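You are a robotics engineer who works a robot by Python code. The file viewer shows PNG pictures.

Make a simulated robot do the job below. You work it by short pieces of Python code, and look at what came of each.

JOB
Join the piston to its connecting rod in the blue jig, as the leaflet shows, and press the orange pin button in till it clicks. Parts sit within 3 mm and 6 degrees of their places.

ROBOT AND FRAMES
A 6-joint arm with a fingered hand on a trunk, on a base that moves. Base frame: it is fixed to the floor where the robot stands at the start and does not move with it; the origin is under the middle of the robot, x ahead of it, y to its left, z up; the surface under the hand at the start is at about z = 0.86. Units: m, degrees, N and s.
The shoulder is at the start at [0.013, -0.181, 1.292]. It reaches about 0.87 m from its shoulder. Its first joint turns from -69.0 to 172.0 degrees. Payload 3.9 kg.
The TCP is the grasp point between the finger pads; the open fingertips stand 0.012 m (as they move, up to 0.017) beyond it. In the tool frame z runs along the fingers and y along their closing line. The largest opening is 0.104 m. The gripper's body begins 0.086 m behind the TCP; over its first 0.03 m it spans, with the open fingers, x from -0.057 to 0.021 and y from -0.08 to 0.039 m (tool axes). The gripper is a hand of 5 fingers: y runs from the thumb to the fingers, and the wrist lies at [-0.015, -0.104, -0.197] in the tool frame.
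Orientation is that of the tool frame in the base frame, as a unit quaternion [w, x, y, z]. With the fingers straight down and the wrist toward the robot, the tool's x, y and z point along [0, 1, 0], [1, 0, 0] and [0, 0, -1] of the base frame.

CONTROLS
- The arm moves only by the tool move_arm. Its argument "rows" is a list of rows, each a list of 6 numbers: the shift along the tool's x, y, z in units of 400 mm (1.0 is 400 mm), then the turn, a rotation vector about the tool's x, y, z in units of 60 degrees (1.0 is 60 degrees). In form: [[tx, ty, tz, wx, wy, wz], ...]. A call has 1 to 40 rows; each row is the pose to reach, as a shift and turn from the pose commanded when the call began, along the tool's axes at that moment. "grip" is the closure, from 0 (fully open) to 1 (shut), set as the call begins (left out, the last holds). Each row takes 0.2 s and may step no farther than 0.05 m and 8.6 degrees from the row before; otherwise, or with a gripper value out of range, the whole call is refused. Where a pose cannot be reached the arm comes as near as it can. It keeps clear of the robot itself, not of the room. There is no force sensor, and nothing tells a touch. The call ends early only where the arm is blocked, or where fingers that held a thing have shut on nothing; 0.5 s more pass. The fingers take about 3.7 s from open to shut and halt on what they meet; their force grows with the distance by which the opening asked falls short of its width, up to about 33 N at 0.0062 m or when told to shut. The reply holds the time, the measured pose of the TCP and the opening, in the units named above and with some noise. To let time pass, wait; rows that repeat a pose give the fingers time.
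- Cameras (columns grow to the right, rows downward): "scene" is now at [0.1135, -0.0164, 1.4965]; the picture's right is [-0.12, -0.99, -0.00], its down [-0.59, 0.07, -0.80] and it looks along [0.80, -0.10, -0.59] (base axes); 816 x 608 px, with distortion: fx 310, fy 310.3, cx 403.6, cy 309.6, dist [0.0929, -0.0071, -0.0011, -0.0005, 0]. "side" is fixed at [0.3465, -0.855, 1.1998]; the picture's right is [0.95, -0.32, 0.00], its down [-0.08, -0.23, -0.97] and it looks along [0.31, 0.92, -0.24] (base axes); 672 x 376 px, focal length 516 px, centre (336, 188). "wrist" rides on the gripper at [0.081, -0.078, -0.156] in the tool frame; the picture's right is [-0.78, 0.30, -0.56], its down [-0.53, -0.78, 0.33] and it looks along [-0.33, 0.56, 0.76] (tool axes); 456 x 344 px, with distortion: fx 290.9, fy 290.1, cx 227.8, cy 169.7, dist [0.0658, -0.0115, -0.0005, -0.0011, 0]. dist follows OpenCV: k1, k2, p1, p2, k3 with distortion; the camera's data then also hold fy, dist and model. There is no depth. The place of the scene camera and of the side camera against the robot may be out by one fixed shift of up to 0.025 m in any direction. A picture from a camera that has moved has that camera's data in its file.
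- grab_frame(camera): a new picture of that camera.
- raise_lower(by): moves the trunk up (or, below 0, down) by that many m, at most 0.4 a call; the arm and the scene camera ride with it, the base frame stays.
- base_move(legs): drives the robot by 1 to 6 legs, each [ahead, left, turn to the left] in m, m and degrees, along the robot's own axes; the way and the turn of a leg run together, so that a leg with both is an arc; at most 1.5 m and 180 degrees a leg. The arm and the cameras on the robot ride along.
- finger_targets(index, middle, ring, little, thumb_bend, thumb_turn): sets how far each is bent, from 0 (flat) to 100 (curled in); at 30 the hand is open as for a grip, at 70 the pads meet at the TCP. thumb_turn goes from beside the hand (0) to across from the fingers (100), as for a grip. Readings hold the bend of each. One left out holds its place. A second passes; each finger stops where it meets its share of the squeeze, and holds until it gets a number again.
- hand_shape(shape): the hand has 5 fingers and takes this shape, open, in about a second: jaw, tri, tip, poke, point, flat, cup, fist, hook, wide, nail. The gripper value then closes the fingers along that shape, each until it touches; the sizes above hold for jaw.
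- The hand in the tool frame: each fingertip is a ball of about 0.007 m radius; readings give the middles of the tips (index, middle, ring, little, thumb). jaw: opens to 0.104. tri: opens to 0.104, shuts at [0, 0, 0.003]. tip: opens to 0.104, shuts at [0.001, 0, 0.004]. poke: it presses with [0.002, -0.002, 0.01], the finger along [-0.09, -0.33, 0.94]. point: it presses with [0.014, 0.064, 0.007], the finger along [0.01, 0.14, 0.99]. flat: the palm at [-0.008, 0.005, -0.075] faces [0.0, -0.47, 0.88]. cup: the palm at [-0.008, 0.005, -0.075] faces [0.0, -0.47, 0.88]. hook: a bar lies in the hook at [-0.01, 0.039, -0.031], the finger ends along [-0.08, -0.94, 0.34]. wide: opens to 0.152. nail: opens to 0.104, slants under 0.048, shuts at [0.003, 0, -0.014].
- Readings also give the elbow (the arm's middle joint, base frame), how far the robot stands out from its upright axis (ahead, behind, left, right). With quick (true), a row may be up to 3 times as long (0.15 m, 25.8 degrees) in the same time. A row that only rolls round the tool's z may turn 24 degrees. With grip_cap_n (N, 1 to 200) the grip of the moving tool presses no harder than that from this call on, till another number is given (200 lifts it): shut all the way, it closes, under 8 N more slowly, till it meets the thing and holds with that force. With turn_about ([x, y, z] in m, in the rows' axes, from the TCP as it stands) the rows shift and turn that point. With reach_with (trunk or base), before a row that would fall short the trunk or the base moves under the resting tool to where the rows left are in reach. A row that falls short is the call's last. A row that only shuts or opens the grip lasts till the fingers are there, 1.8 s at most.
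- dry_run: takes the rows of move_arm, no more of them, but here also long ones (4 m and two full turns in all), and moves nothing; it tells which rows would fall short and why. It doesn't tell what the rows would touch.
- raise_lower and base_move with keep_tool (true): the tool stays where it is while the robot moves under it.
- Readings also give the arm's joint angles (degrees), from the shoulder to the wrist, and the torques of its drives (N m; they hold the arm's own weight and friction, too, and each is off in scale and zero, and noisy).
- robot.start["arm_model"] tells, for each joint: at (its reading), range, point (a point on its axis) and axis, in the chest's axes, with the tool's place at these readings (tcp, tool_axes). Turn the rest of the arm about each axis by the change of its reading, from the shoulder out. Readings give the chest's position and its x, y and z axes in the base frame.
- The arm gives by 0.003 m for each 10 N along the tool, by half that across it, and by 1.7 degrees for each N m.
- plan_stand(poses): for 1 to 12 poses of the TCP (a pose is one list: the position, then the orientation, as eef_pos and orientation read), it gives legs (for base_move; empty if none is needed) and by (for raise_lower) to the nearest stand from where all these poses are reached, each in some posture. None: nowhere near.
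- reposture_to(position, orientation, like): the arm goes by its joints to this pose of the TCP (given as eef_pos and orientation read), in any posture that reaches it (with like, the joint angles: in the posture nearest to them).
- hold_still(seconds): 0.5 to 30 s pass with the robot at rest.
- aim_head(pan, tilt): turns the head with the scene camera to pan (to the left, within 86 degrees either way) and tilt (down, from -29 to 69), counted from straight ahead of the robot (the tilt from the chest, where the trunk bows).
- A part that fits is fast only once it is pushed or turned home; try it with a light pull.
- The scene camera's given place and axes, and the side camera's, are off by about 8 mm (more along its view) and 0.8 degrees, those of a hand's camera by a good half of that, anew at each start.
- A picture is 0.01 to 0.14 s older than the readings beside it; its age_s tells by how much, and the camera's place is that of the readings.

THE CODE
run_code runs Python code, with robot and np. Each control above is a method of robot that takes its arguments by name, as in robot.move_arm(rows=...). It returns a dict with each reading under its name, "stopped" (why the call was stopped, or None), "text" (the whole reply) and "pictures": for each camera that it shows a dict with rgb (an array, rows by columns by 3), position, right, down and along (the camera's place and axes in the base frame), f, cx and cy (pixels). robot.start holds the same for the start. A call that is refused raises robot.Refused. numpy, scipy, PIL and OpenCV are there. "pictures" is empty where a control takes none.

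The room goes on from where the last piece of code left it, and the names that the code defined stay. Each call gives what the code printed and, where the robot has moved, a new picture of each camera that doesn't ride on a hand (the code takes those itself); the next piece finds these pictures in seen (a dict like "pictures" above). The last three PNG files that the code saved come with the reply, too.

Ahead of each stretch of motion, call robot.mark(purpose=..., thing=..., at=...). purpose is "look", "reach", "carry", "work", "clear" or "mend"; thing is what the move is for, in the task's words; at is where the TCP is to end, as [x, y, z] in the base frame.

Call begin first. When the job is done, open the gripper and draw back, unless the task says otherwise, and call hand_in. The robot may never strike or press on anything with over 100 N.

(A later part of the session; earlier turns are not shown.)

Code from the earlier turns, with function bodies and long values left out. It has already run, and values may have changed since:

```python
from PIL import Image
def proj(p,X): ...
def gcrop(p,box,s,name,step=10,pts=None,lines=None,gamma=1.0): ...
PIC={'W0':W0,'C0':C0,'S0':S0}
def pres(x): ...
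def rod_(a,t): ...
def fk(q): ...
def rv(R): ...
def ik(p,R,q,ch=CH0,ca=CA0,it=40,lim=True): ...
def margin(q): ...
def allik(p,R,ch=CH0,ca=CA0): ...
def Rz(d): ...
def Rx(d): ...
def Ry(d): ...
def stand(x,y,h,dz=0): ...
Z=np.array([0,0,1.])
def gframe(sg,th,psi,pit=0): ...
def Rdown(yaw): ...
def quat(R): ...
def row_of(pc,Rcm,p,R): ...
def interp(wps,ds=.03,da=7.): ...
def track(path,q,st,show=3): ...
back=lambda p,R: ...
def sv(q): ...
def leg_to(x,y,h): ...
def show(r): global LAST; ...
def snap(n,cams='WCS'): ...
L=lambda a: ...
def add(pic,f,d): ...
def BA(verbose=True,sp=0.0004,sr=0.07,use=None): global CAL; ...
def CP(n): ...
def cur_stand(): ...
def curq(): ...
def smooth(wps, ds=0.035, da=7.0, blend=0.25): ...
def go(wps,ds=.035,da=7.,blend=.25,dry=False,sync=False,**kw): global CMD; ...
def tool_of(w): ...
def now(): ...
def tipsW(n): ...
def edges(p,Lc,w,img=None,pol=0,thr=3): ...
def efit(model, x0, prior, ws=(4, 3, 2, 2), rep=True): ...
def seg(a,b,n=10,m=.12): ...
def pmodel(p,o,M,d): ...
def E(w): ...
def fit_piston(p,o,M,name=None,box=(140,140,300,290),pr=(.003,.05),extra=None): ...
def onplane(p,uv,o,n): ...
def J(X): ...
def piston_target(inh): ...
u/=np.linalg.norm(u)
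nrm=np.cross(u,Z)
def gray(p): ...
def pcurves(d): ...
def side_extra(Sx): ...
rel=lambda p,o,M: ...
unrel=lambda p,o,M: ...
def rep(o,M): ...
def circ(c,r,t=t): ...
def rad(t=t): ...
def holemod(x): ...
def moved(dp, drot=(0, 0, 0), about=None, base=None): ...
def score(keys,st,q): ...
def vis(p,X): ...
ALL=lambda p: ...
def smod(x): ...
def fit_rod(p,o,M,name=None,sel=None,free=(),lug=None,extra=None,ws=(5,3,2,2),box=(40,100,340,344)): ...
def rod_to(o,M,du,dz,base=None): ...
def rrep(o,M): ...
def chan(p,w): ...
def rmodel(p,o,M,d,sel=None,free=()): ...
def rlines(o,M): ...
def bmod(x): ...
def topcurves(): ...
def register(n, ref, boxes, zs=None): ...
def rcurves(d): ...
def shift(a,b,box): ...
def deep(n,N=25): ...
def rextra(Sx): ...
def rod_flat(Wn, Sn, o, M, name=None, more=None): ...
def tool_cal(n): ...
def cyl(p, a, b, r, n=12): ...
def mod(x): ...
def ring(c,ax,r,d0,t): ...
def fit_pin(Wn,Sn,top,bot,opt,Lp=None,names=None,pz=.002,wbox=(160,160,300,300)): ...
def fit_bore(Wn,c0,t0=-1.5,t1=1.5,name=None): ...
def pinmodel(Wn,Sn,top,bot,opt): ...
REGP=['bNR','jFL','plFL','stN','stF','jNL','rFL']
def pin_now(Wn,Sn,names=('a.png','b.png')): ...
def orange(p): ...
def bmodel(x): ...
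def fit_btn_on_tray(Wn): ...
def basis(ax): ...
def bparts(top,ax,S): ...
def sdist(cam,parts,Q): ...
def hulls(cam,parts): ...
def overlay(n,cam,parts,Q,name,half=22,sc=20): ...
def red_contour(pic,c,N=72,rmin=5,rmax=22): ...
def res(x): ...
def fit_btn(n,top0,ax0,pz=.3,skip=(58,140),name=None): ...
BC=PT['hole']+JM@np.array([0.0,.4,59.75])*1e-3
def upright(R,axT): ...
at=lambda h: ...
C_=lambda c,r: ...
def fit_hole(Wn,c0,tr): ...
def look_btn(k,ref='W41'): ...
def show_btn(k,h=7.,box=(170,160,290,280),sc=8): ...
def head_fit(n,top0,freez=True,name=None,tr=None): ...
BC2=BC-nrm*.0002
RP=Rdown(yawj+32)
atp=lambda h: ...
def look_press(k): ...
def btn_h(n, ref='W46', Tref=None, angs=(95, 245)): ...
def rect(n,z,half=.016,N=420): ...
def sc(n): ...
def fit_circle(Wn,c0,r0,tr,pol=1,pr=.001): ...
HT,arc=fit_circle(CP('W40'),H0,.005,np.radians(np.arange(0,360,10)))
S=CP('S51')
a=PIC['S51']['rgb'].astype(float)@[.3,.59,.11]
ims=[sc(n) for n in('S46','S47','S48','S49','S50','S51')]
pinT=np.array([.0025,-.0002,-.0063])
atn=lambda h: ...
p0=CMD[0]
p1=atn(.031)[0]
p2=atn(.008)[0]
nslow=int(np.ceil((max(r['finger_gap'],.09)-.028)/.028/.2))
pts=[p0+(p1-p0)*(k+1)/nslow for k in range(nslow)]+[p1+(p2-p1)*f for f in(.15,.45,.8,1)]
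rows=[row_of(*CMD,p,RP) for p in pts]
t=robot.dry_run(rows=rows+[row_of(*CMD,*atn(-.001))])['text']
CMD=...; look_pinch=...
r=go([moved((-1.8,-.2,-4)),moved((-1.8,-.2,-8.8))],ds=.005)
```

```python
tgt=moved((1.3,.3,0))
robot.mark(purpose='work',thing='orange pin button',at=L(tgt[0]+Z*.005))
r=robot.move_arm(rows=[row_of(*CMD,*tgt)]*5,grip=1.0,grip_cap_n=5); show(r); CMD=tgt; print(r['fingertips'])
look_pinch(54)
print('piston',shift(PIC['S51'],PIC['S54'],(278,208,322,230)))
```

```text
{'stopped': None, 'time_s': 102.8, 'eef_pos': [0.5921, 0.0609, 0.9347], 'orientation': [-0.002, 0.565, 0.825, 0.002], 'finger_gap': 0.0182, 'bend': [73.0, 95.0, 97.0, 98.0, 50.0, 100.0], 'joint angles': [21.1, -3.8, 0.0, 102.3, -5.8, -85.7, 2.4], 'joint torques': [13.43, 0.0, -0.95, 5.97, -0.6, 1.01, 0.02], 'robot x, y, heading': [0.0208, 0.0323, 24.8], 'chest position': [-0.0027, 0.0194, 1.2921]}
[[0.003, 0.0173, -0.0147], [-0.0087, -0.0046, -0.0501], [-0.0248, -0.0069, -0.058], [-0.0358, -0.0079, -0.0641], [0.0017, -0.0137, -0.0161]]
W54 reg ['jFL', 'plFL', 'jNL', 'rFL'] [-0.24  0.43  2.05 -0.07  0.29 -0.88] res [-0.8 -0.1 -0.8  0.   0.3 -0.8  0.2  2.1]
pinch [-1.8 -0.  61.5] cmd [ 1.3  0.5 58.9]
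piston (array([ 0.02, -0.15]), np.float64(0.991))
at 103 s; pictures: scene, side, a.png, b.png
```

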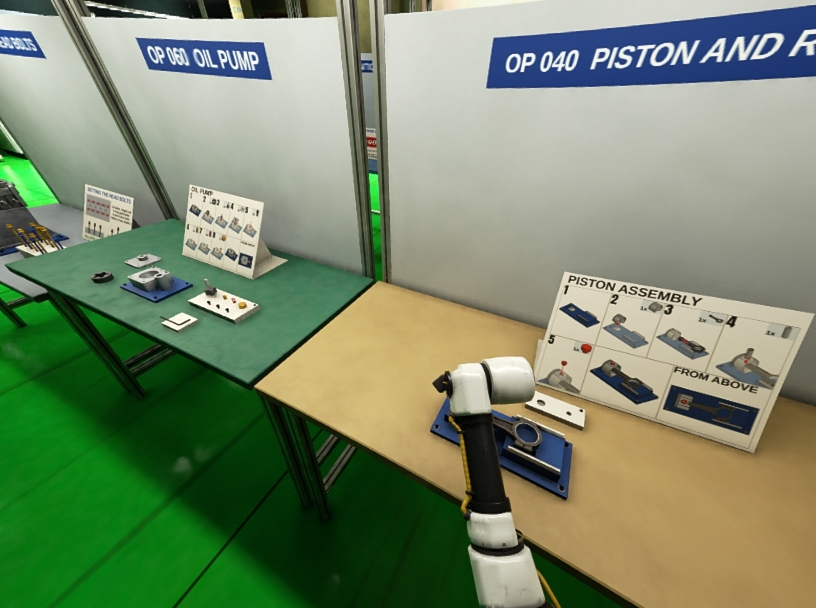

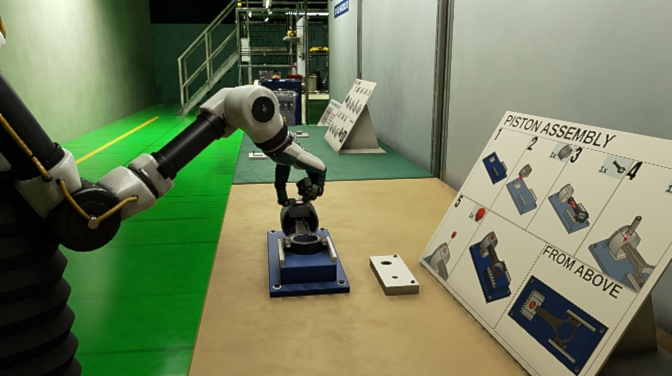

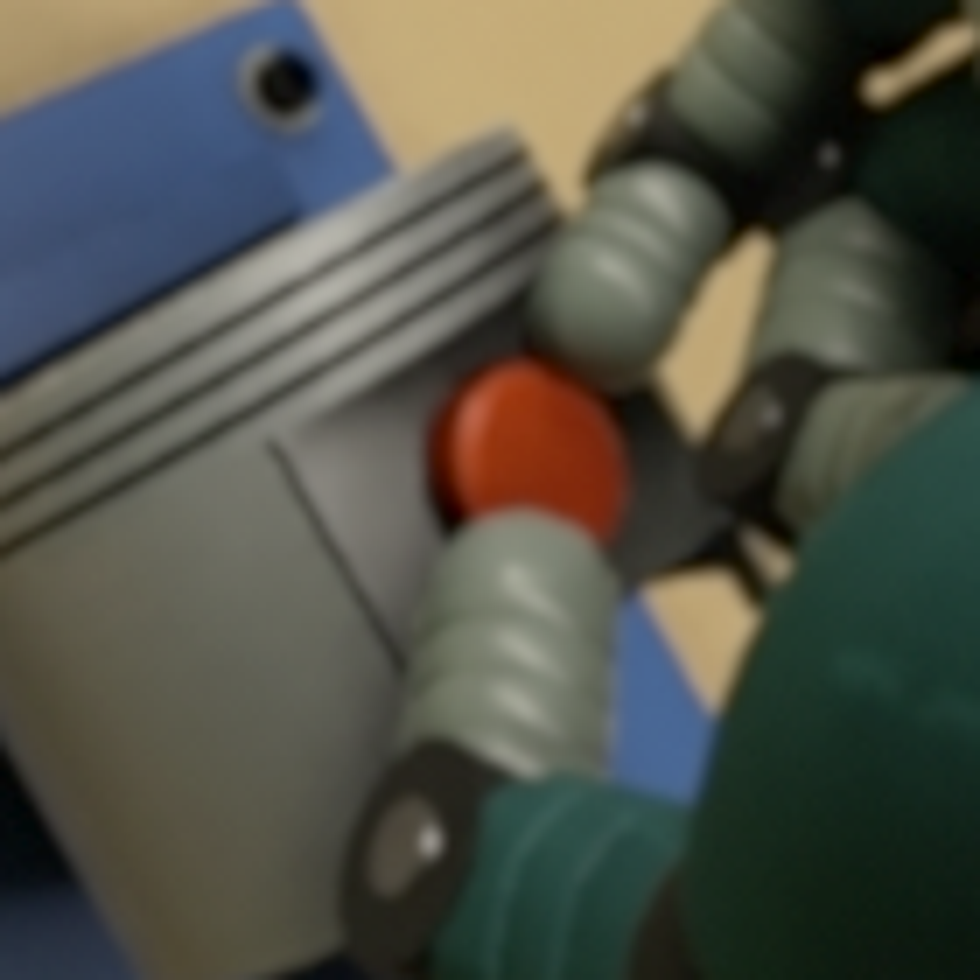

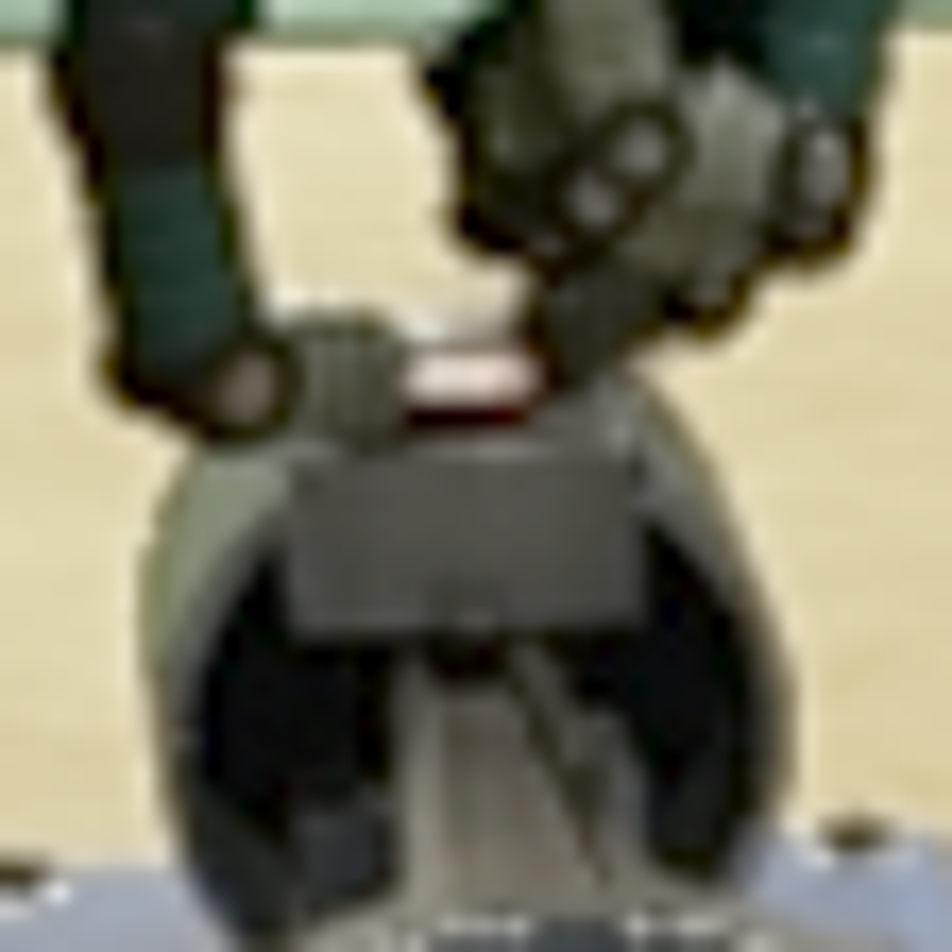

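```python
w=[moved((-.3,0,1.5)),moved((-.6,0,3)),moved((-.8,0,4.5))]
r=robot.move_arm(rows=[row_of(*CMD,*x) for x in w]); show(r); CMD=w[-1]; print(r['fingertips'])
look_pinch(55)
print('piston',shift(PIC['S54'],PIC['S55'],(278,208,322,230)),'hand',shift(PIC['S54'],PIC['S55'],(272,160,328,192)))
for n in('S51','S53','S54','S55'):
    a=PIC[n]['rgb'].astype(float)@[.3,.59,.11]; print(n,a[197:209,297:301].mean(1).round(0))
```

```text
{'stopped': None, 'time_s': 103.9, 'eef_pos': [0.593, 0.0611, 0.9398], 'orientation': [-0.001, 0.565, 0.825, 0.001], 'finger_gap': 0.0147, 'bend': [73.0, 97.0, 99.0, 100.0, 50.0, 100.0], 'joint angles': [21.6, -3.7, 0.0, 102.8, -5.7, -86.7, 2.4], 'joint torques': [13.81, 0.86, -0.75, 6.22, -0.54, 0.64, 0.11], 'robot x, y, heading': [0.0208, 0.0324, 24.8], 'chest position': [-0.0026, 0.0195, 1.2922]}
[[0.0023, 0.0137, -0.0156], [-0.0085, -0.004, -0.0525], [-0.0247, -0.0062, -0.0609], [-0.037, -0.0062, -0.0669], [0.0025, -0.012, -0.0148]]
W55 reg ['jFL', 'plFL', 'stF', 'jNL', 'rFL'] [-1.01  0.25  1.99 -1.11  0.71 -0.5 ] res [-0.3  0.1 -0.2  0.1 -0.7 -4.2  0.5 -0.2  1.7  3.6]
pinch [-0.8  0.  66.4] cmd [ 0.5  0.5 63.4]
piston (array([0.01, 0.14]), np.float64(0.998)) hand (array([ 0.92, -2.57]), np.float64(0.935))
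S51 [188. 173. 151.  97. 191. 190.  96.  19.  60. 131.  66.  44.]
S53 [184. 166. 146.  94. 185. 186.  82.   2.  40.  95.  49.  35.]
S54 [176. 159. 137.  90. 180. 184.  80.   2.  20.  56.  39.  38.]
S55 [ 75.  45.  38.  46.  98. 105.  47.   3.  18.  50.  40.  41.]
at 105 s; pictures: scene, side, a.png, b.png
```

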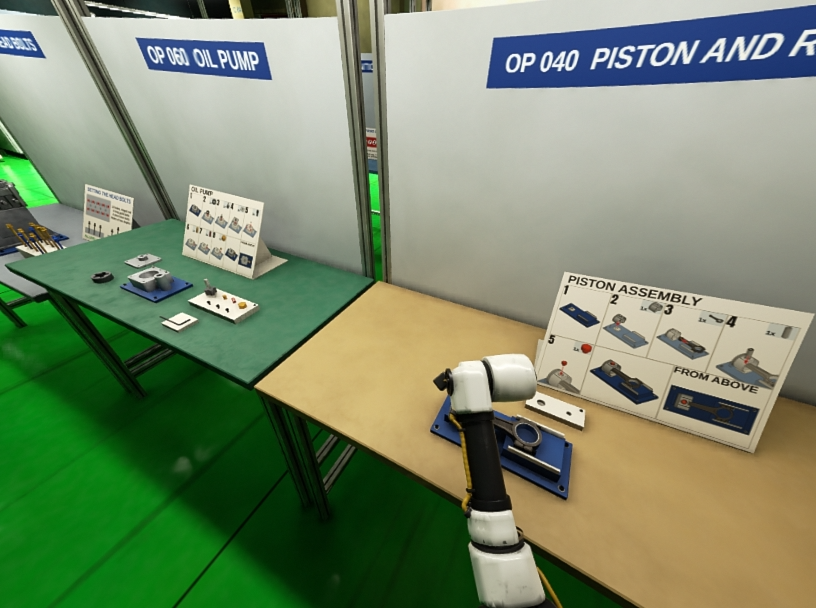

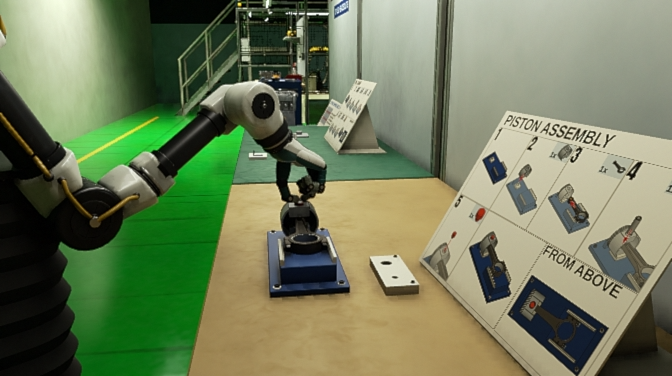

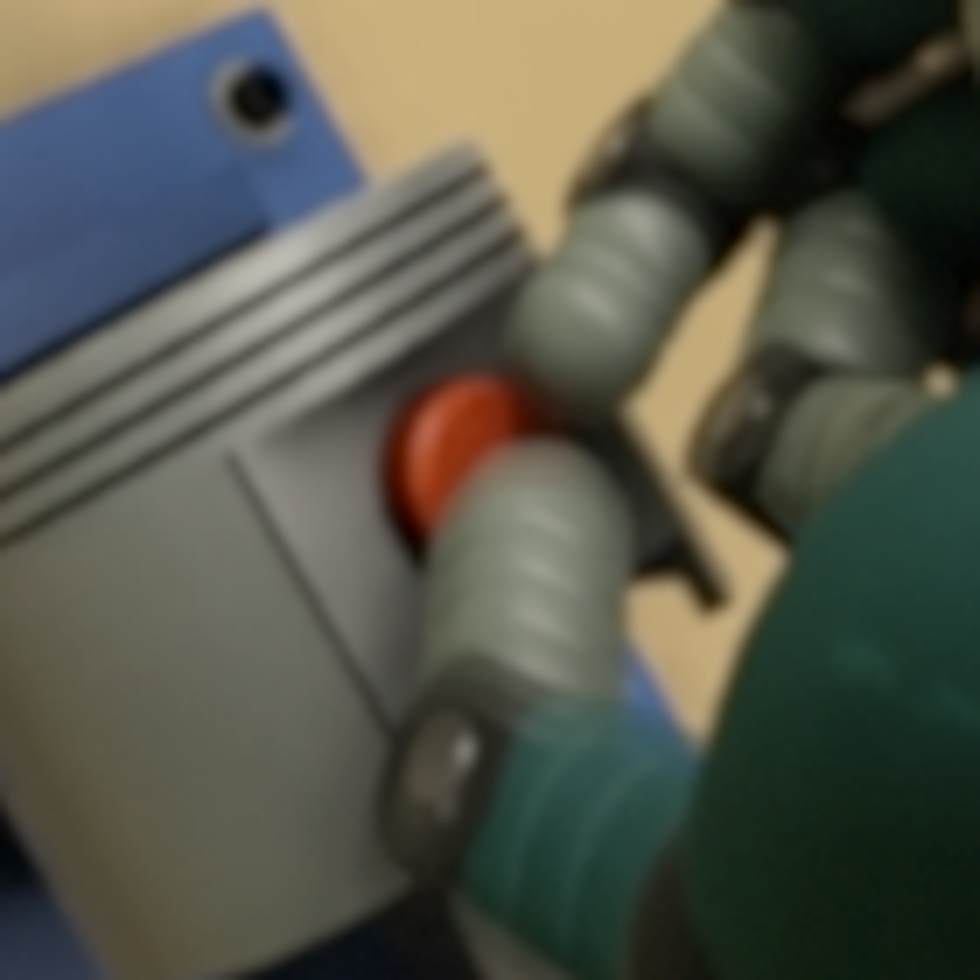

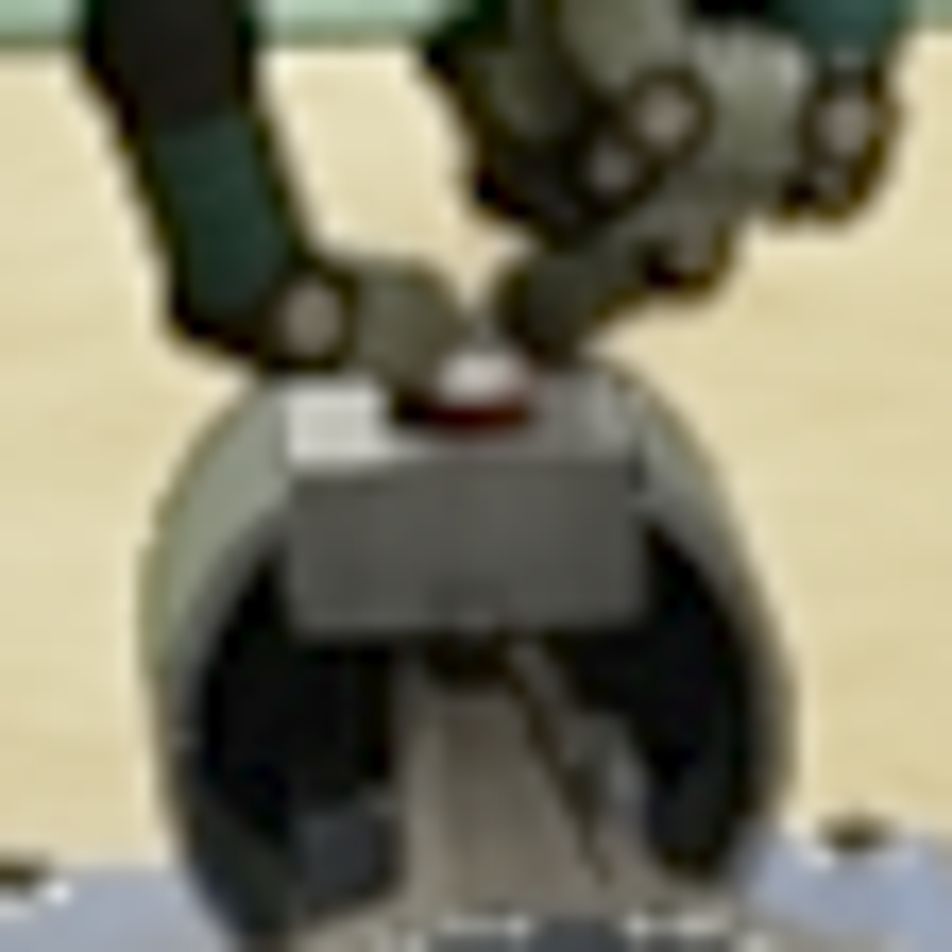

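```python
snap(56)
for a,b in(('W53','W54'),('W53','W56')):
    print(a,b,'btn',shift(PIC[a],PIC[b],(221,203,234,214))[0],'flat edge',shift(PIC[a],PIC[b],(192,204,212,226))[0],'belt',shift(PIC[a],PIC[b],(218,165,238,190))[0])
Image.fromarray(np.vstack([np.hstack([rect('W45',0),rect('W53',0)]),np.hstack([rect('W54',0),rect('W56',0)])])).save('a.png')
for n in('W52','W53'): head_fit(n,BC2+Z*.005)
ims=[sc(n) for n in('S46','S51','S52','S53','S54','S56')]
Image.fromarray(np.vstack([np.hstack(ims[:3]),np.hstack(ims[3:])])).save('b.png')
p,R=CMD
wout=[(p+Z*.035,R),(p+np.array([-.01,-.05,.085]),R),(p+np.array([-.04,-.2,.13]),R)]
go(wout,dry=True)
```

```text
W53 W54 btn [0.51 0.64] flat edge [0.48 0.56] belt [0.58 0.36]
W53 W56 btn [-6.03  2.37] flat edge [-1.88  0.06] belt [-5.65  2.61]
W52 r 8.92 top [-0.2   0.79 65.25] above flat 5.5
W53 r 8.96 top [-0.2   0.5  66.05] above flat 6.3
0 [0.594 0.061 0.955] [ 23.  -4. 103.  -6. -89.   2.] dq 2.0  elb [ 0.24 -0.04  1.  ] wr [0.5  0.01 1.15]
3 [0.582 0.002 1.025] [  25.    8.  116.    5. -103.    6.] dq 6.0  elb [ 0.27 -0.1   1.01] wr [ 0.49 -0.05  1.22]
6 [ 0.564 -0.092  1.055] [ 13.  43. 129.  36. -96.  28.] dq 16.0  elb [ 0.27 -0.3   1.06] wr [ 0.47 -0.14  1.25]
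7 [ 0.557 -0.123  1.064] [ -5.  78. 131.  50. -68.  48.] dq 35.0 FAIL 0.002 elb [ 0.26 -0.41  1.22] wr [ 0.47 -0.17  1.26]
8 [ 0.554 -0.139  1.069] [ -2.  73. 132.  55. -73.  43.] dq 5.0 FAIL 0.045 elb [ 0.26 -0.4   1.2 ] wr [ 0.47 -0.17  1.26]
9 would fall short: row 8, 9 (row 8: the arm can't take that pose from this posture; short by 0.008 m and 0.0 degrees; the last pose is in reach with the trunk moved by -0.2 m; with reach_with the robot looks for a place from which the rows are in reach)
fingertips at the last pose, as now bent (base frame): [[0.563, -0.132, 1.082], [0.552, -0.149, 1.116], [0.555, -0.165, 1.124], [0.559, -0.176, 1.131], [0.545, -0.139, 1.084]]
at 105 s; pictures: scene, side, a.png, b.png
```

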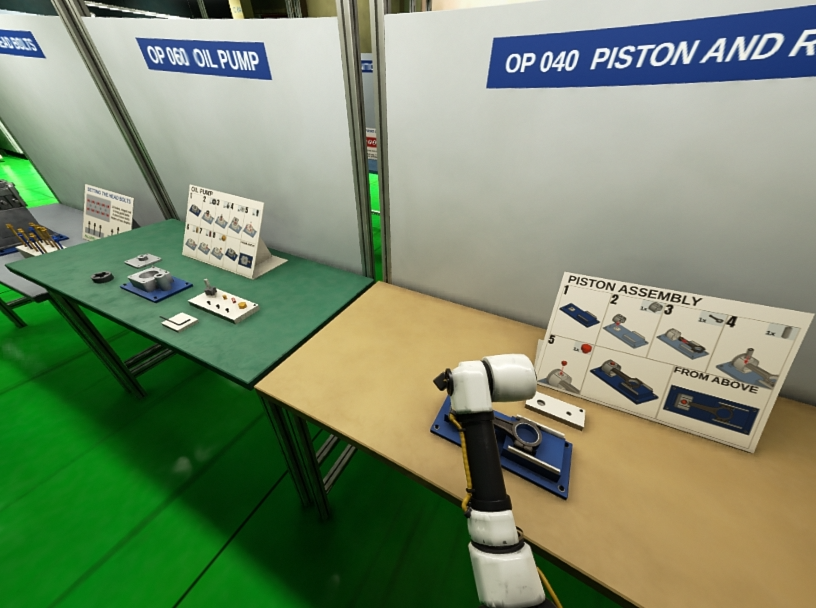

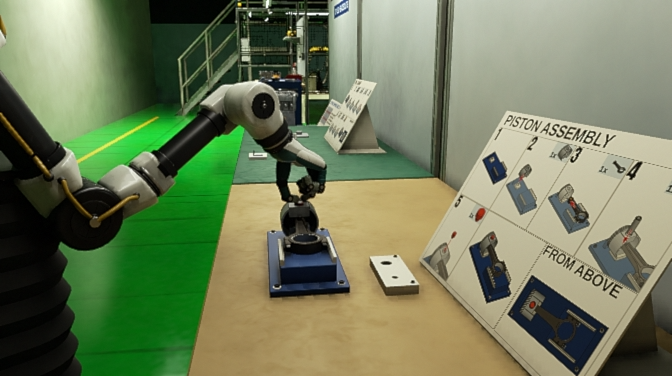

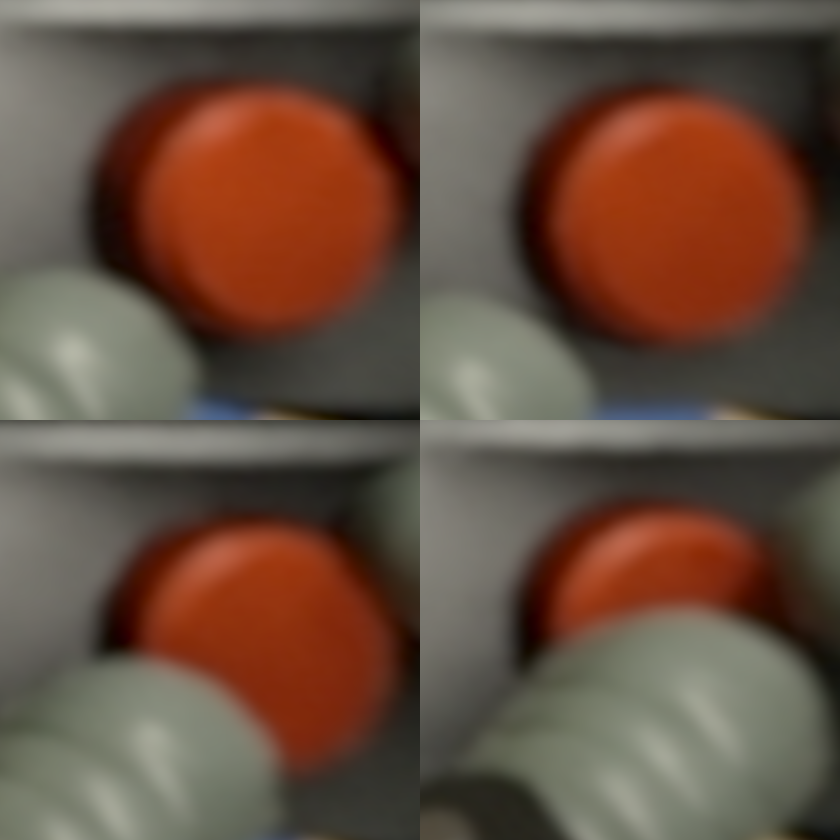

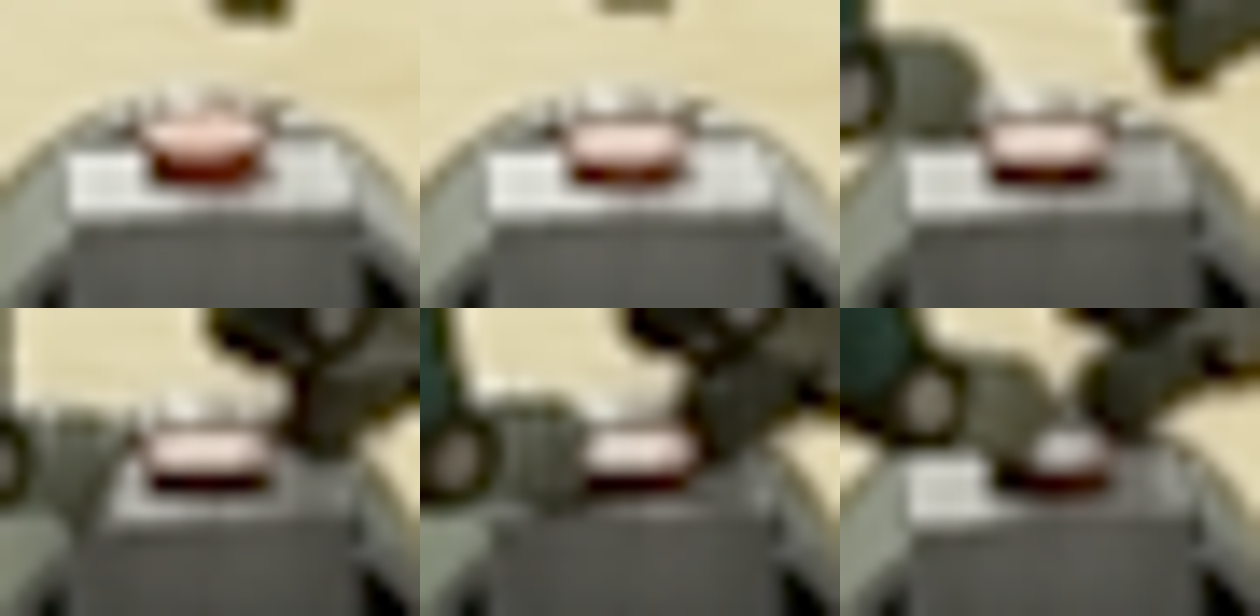

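```python
p,R=CMD
Rp=lambda d:R@E(np.radians([-d,0,0]))
print((Rp(20)@[0,0,1]).round(2))
wout=[(p+Z*.035,R),(p+np.array([.003,-.04,.085]),Rp(10)),(p+np.array([.0,-.16,.14]),Rp(25))]
ok=go(wout,ds=.025,dry=True)
```

```text
[ 0.32  0.12 -0.94]
0 [0.594 0.061 0.95 ] [ 23.  -4. 103.  -6. -88.   2.] dq 1.0  elb [ 0.24 -0.04  1.  ] wr [0.5  0.01 1.15]
3 [0.596 0.033 1.009] [ 22.   1. 114.  -1. -91.   3.] dq 5.0  elb [ 0.25 -0.07  1.  ] wr [ 0.48 -0.03  1.19]
6 [ 0.596 -0.025  1.045] [ 14.  19. 125.  11. -85.  13.] dq 7.0  elb [ 0.24 -0.18  0.99] wr [ 0.46 -0.09  1.21]
9 [ 0.594 -0.088  1.074] [ -7.  57. 131.  19. -58.  46.] dq 18.0  elb [ 0.23 -0.38  1.11] wr [ 0.44 -0.17  1.21]
10 [ 0.594 -0.099  1.079] [-18.  74. 130.  12. -46.  67.] dq 21.0 FAIL 0.005 elb [ 0.24 -0.42  1.2 ] wr [ 0.44 -0.17  1.21]
11 would fall short: row 11 (row 11: the arm can't take that pose from this posture; short by 0.009 m and 1.0 degrees; the last pose is in reach with the trunk moved by 0.05 m; with reach_with the robot looks for a place from which the rows are in reach)
fingertips at the last pose, as now bent (base frame): [[0.597, -0.094, 1.096], [0.574, -0.116, 1.12], [0.574, -0.133, 1.126], [0.575, -0.146, 1.132], [0.58, -0.101, 1.09]]
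at 105 s; pictures: scene, side
```

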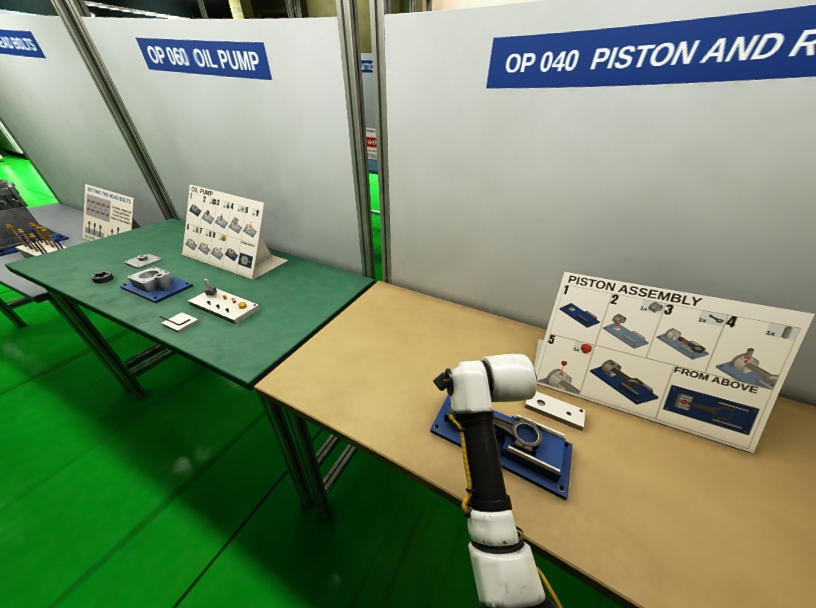

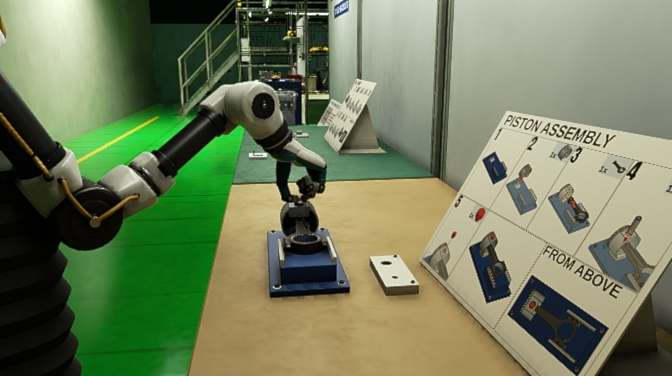

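```python
wout=[(p+Z*.035,R),(p+np.array([.008,-.03,.085]),Rp(10)),(p+np.array([.028,-.085,.135]),Rp(20))]
if go(wout,ds=.02,dry=True):
    robot.mark(purpose='clear',thing='orange pin button',at=L(wout[-1][0]))
    r=go(wout,ds=.02,grip=0.0,grip_cap_n=200)
    snap(57)
    print('piston',shift(PIC['S51'],PIC['S57'],(278,208,322,230)),'button',shift(PIC['S51'],PIC['S57'],(292,198,306,207)),'since pin',shift(PIC['S34'],PIC['S57'],(278,208,322,230)),'big end',shift(PIC['S34'],PIC['S57'],(284,232,328,252)))
    for n in('S46','S51','S57'):
        a=PIC[n]['rgb'].astype(float)@[.3,.59,.11]; print(n,a[197:209,297:301].mean(1).round(0))
    gcrop(PIC['W57'],(0,0,456,344),2.5,'a.png',step=0,gamma=.8)
    gcrop(PIC['S57'],(250,180,370,305),8,'b.png',step=0,gamma=.6)
    gcrop(PIC['C57'],(410,300,790,520),3.2,'c.png',step=0,gamma=.8)
```

```text
0 [0.594 0.061 0.948] [ 22.  -4. 103.  -6. -87.   2.] dq 1.0  elb [ 0.23 -0.04  1.  ] wr [0.5  0.01 1.15]
3 [0.598 0.046 1.   ] [ 23.  -1. 110.  -3. -91.   2.] dq 4.0  elb [ 0.25 -0.06  1.  ] wr [ 0.49 -0.01  1.19]
6 [0.61  0.01  1.043] [ 21.   8. 119.   4. -88.   6.] dq 4.0  elb [ 0.26 -0.11  1.  ] wr [ 0.48 -0.06  1.21]
9 [ 0.622 -0.024  1.074] [ 18.  21. 123.  13. -82.  14.] dq 3.0  elb [ 0.27 -0.18  1.01] wr [ 0.47 -0.1   1.22]
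10 every row is in reach
fingertips at the last pose, as now bent (base frame): [[0.626, -0.019, 1.091], [0.606, -0.04, 1.117], [0.606, -0.057, 1.124], [0.607, -0.069, 1.13], [0.609, -0.026, 1.086]]
{'stopped': None, 'time_s': 107.4, 'eef_pos': [0.6198, -0.0252, 1.0757], 'orientation': [0.098, 0.556, 0.813, 0.145], 'finger_gap': 0.098, 'bend': [31.0, 93.0, 95.0, 96.0, 34.0, 97.0], 'joint angles': [18.0, 20.5, 0.0, 124.0, 12.7, -83.3, 13.7], 'joint torques': [11.24, 5.55, -0.8, 5.55, -0.52, 1.12, 0.12], 'robot x, y, heading': [0.0208, 0.0323, 24.8], 'chest position': [-0.003, 0.0178, 1.2914]}
err mm [-2.3 -1.4  1.9] deg [ 0.16 -0.1   0.05]
piston (array([ 0.12, -0.39]), np.float64(0.972)) button (array([ 0.14, -0.05]), np.float64(0.973)) since pin (array([ 0.15, -0.3 ]), np.float64(0.974)) big end (array([0.11, 0.05]), np.float64(0.974))
S46 [188. 165. 140. 155. 192. 132.  48.  14.  57. 119.  62.  44.]
S51 [188. 173. 151.  97. 191. 190.  96.  19.  60. 131.  66.  44.]
S57 [191. 172. 161. 104. 204. 208. 124.  28.  72. 164.  77.  36.]
at 107 s; pictures: scene, side, a.png, b.png, c.png
```

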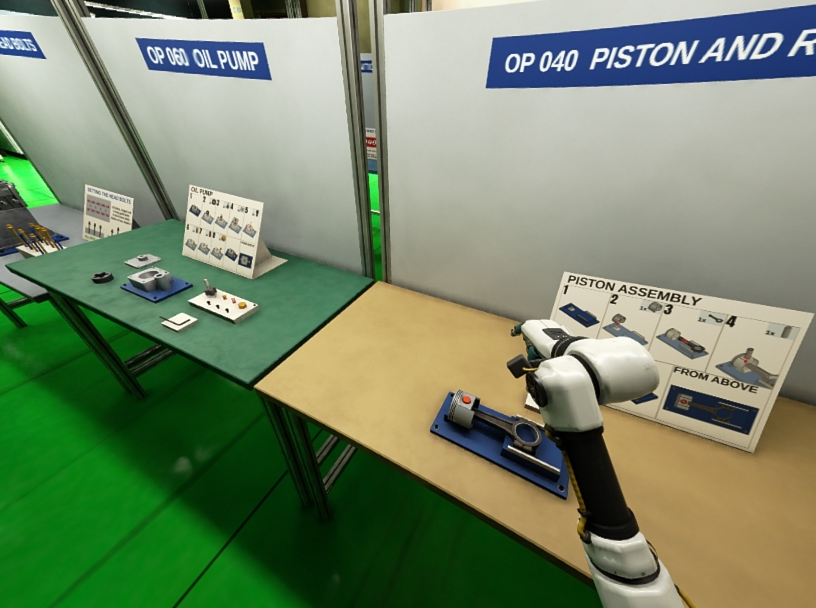

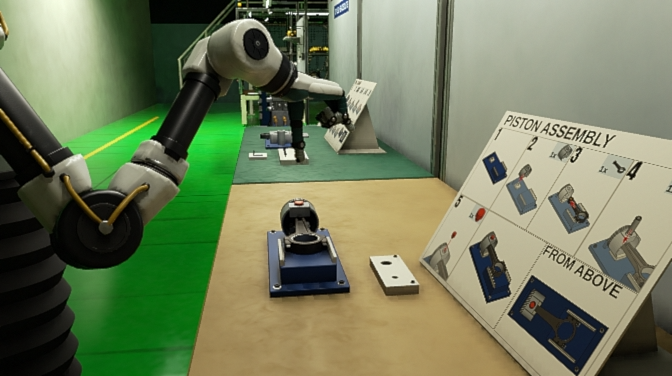

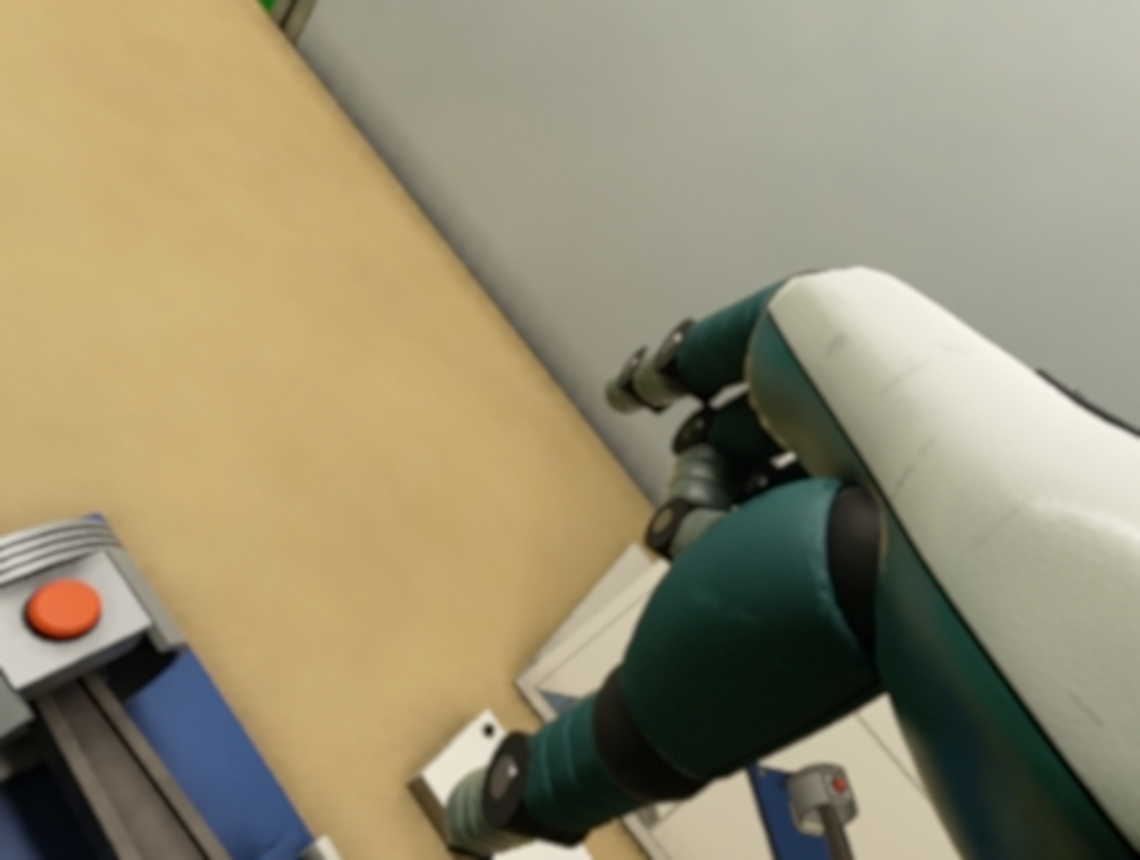

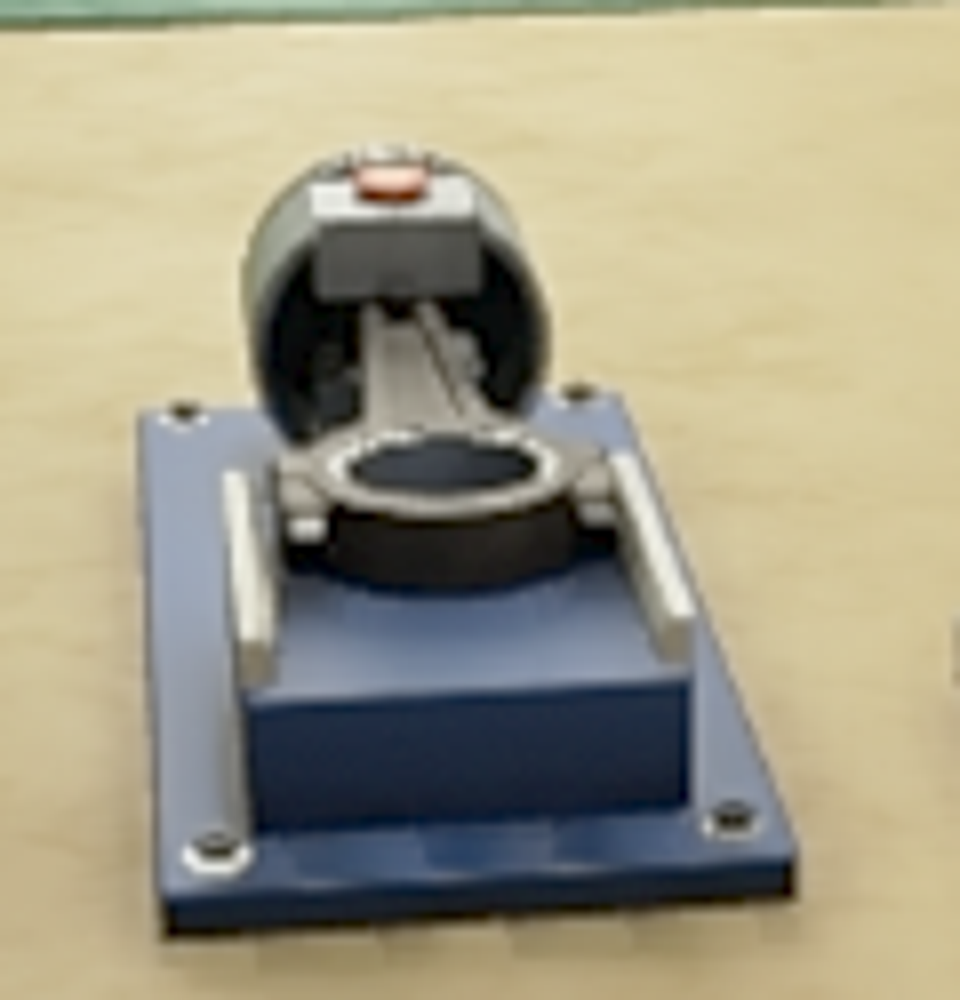

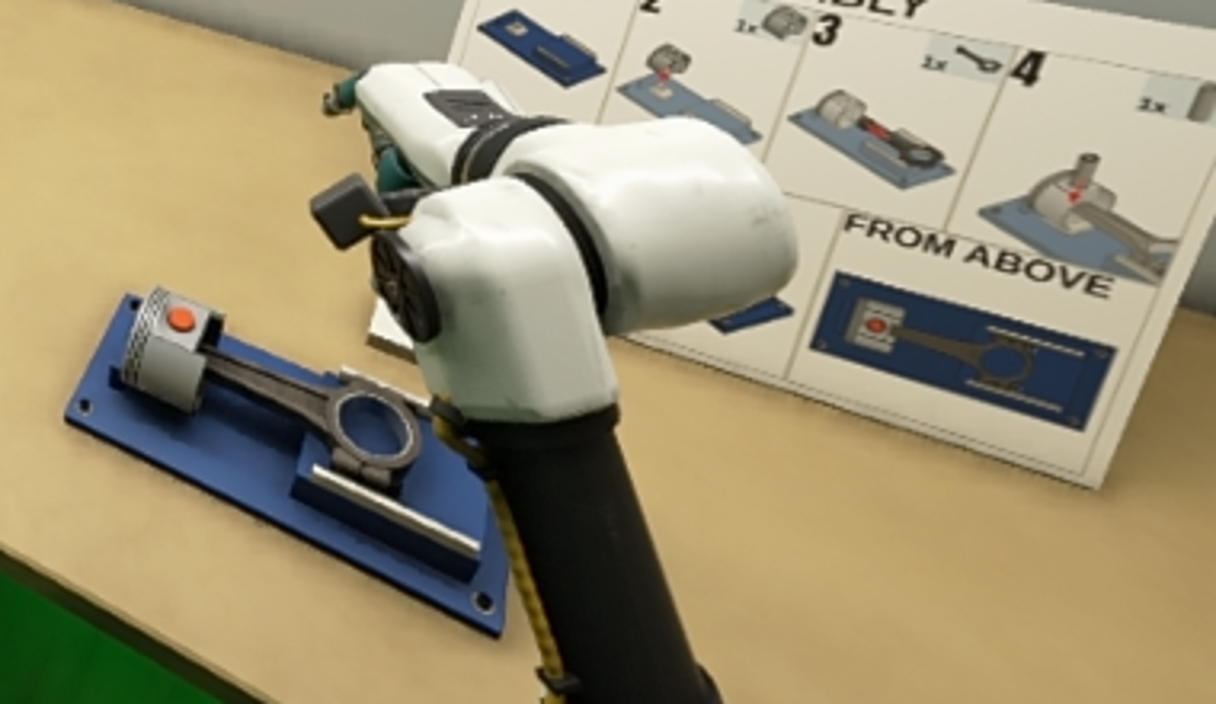

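Request:
hand_in()

```text
Handed in.
```

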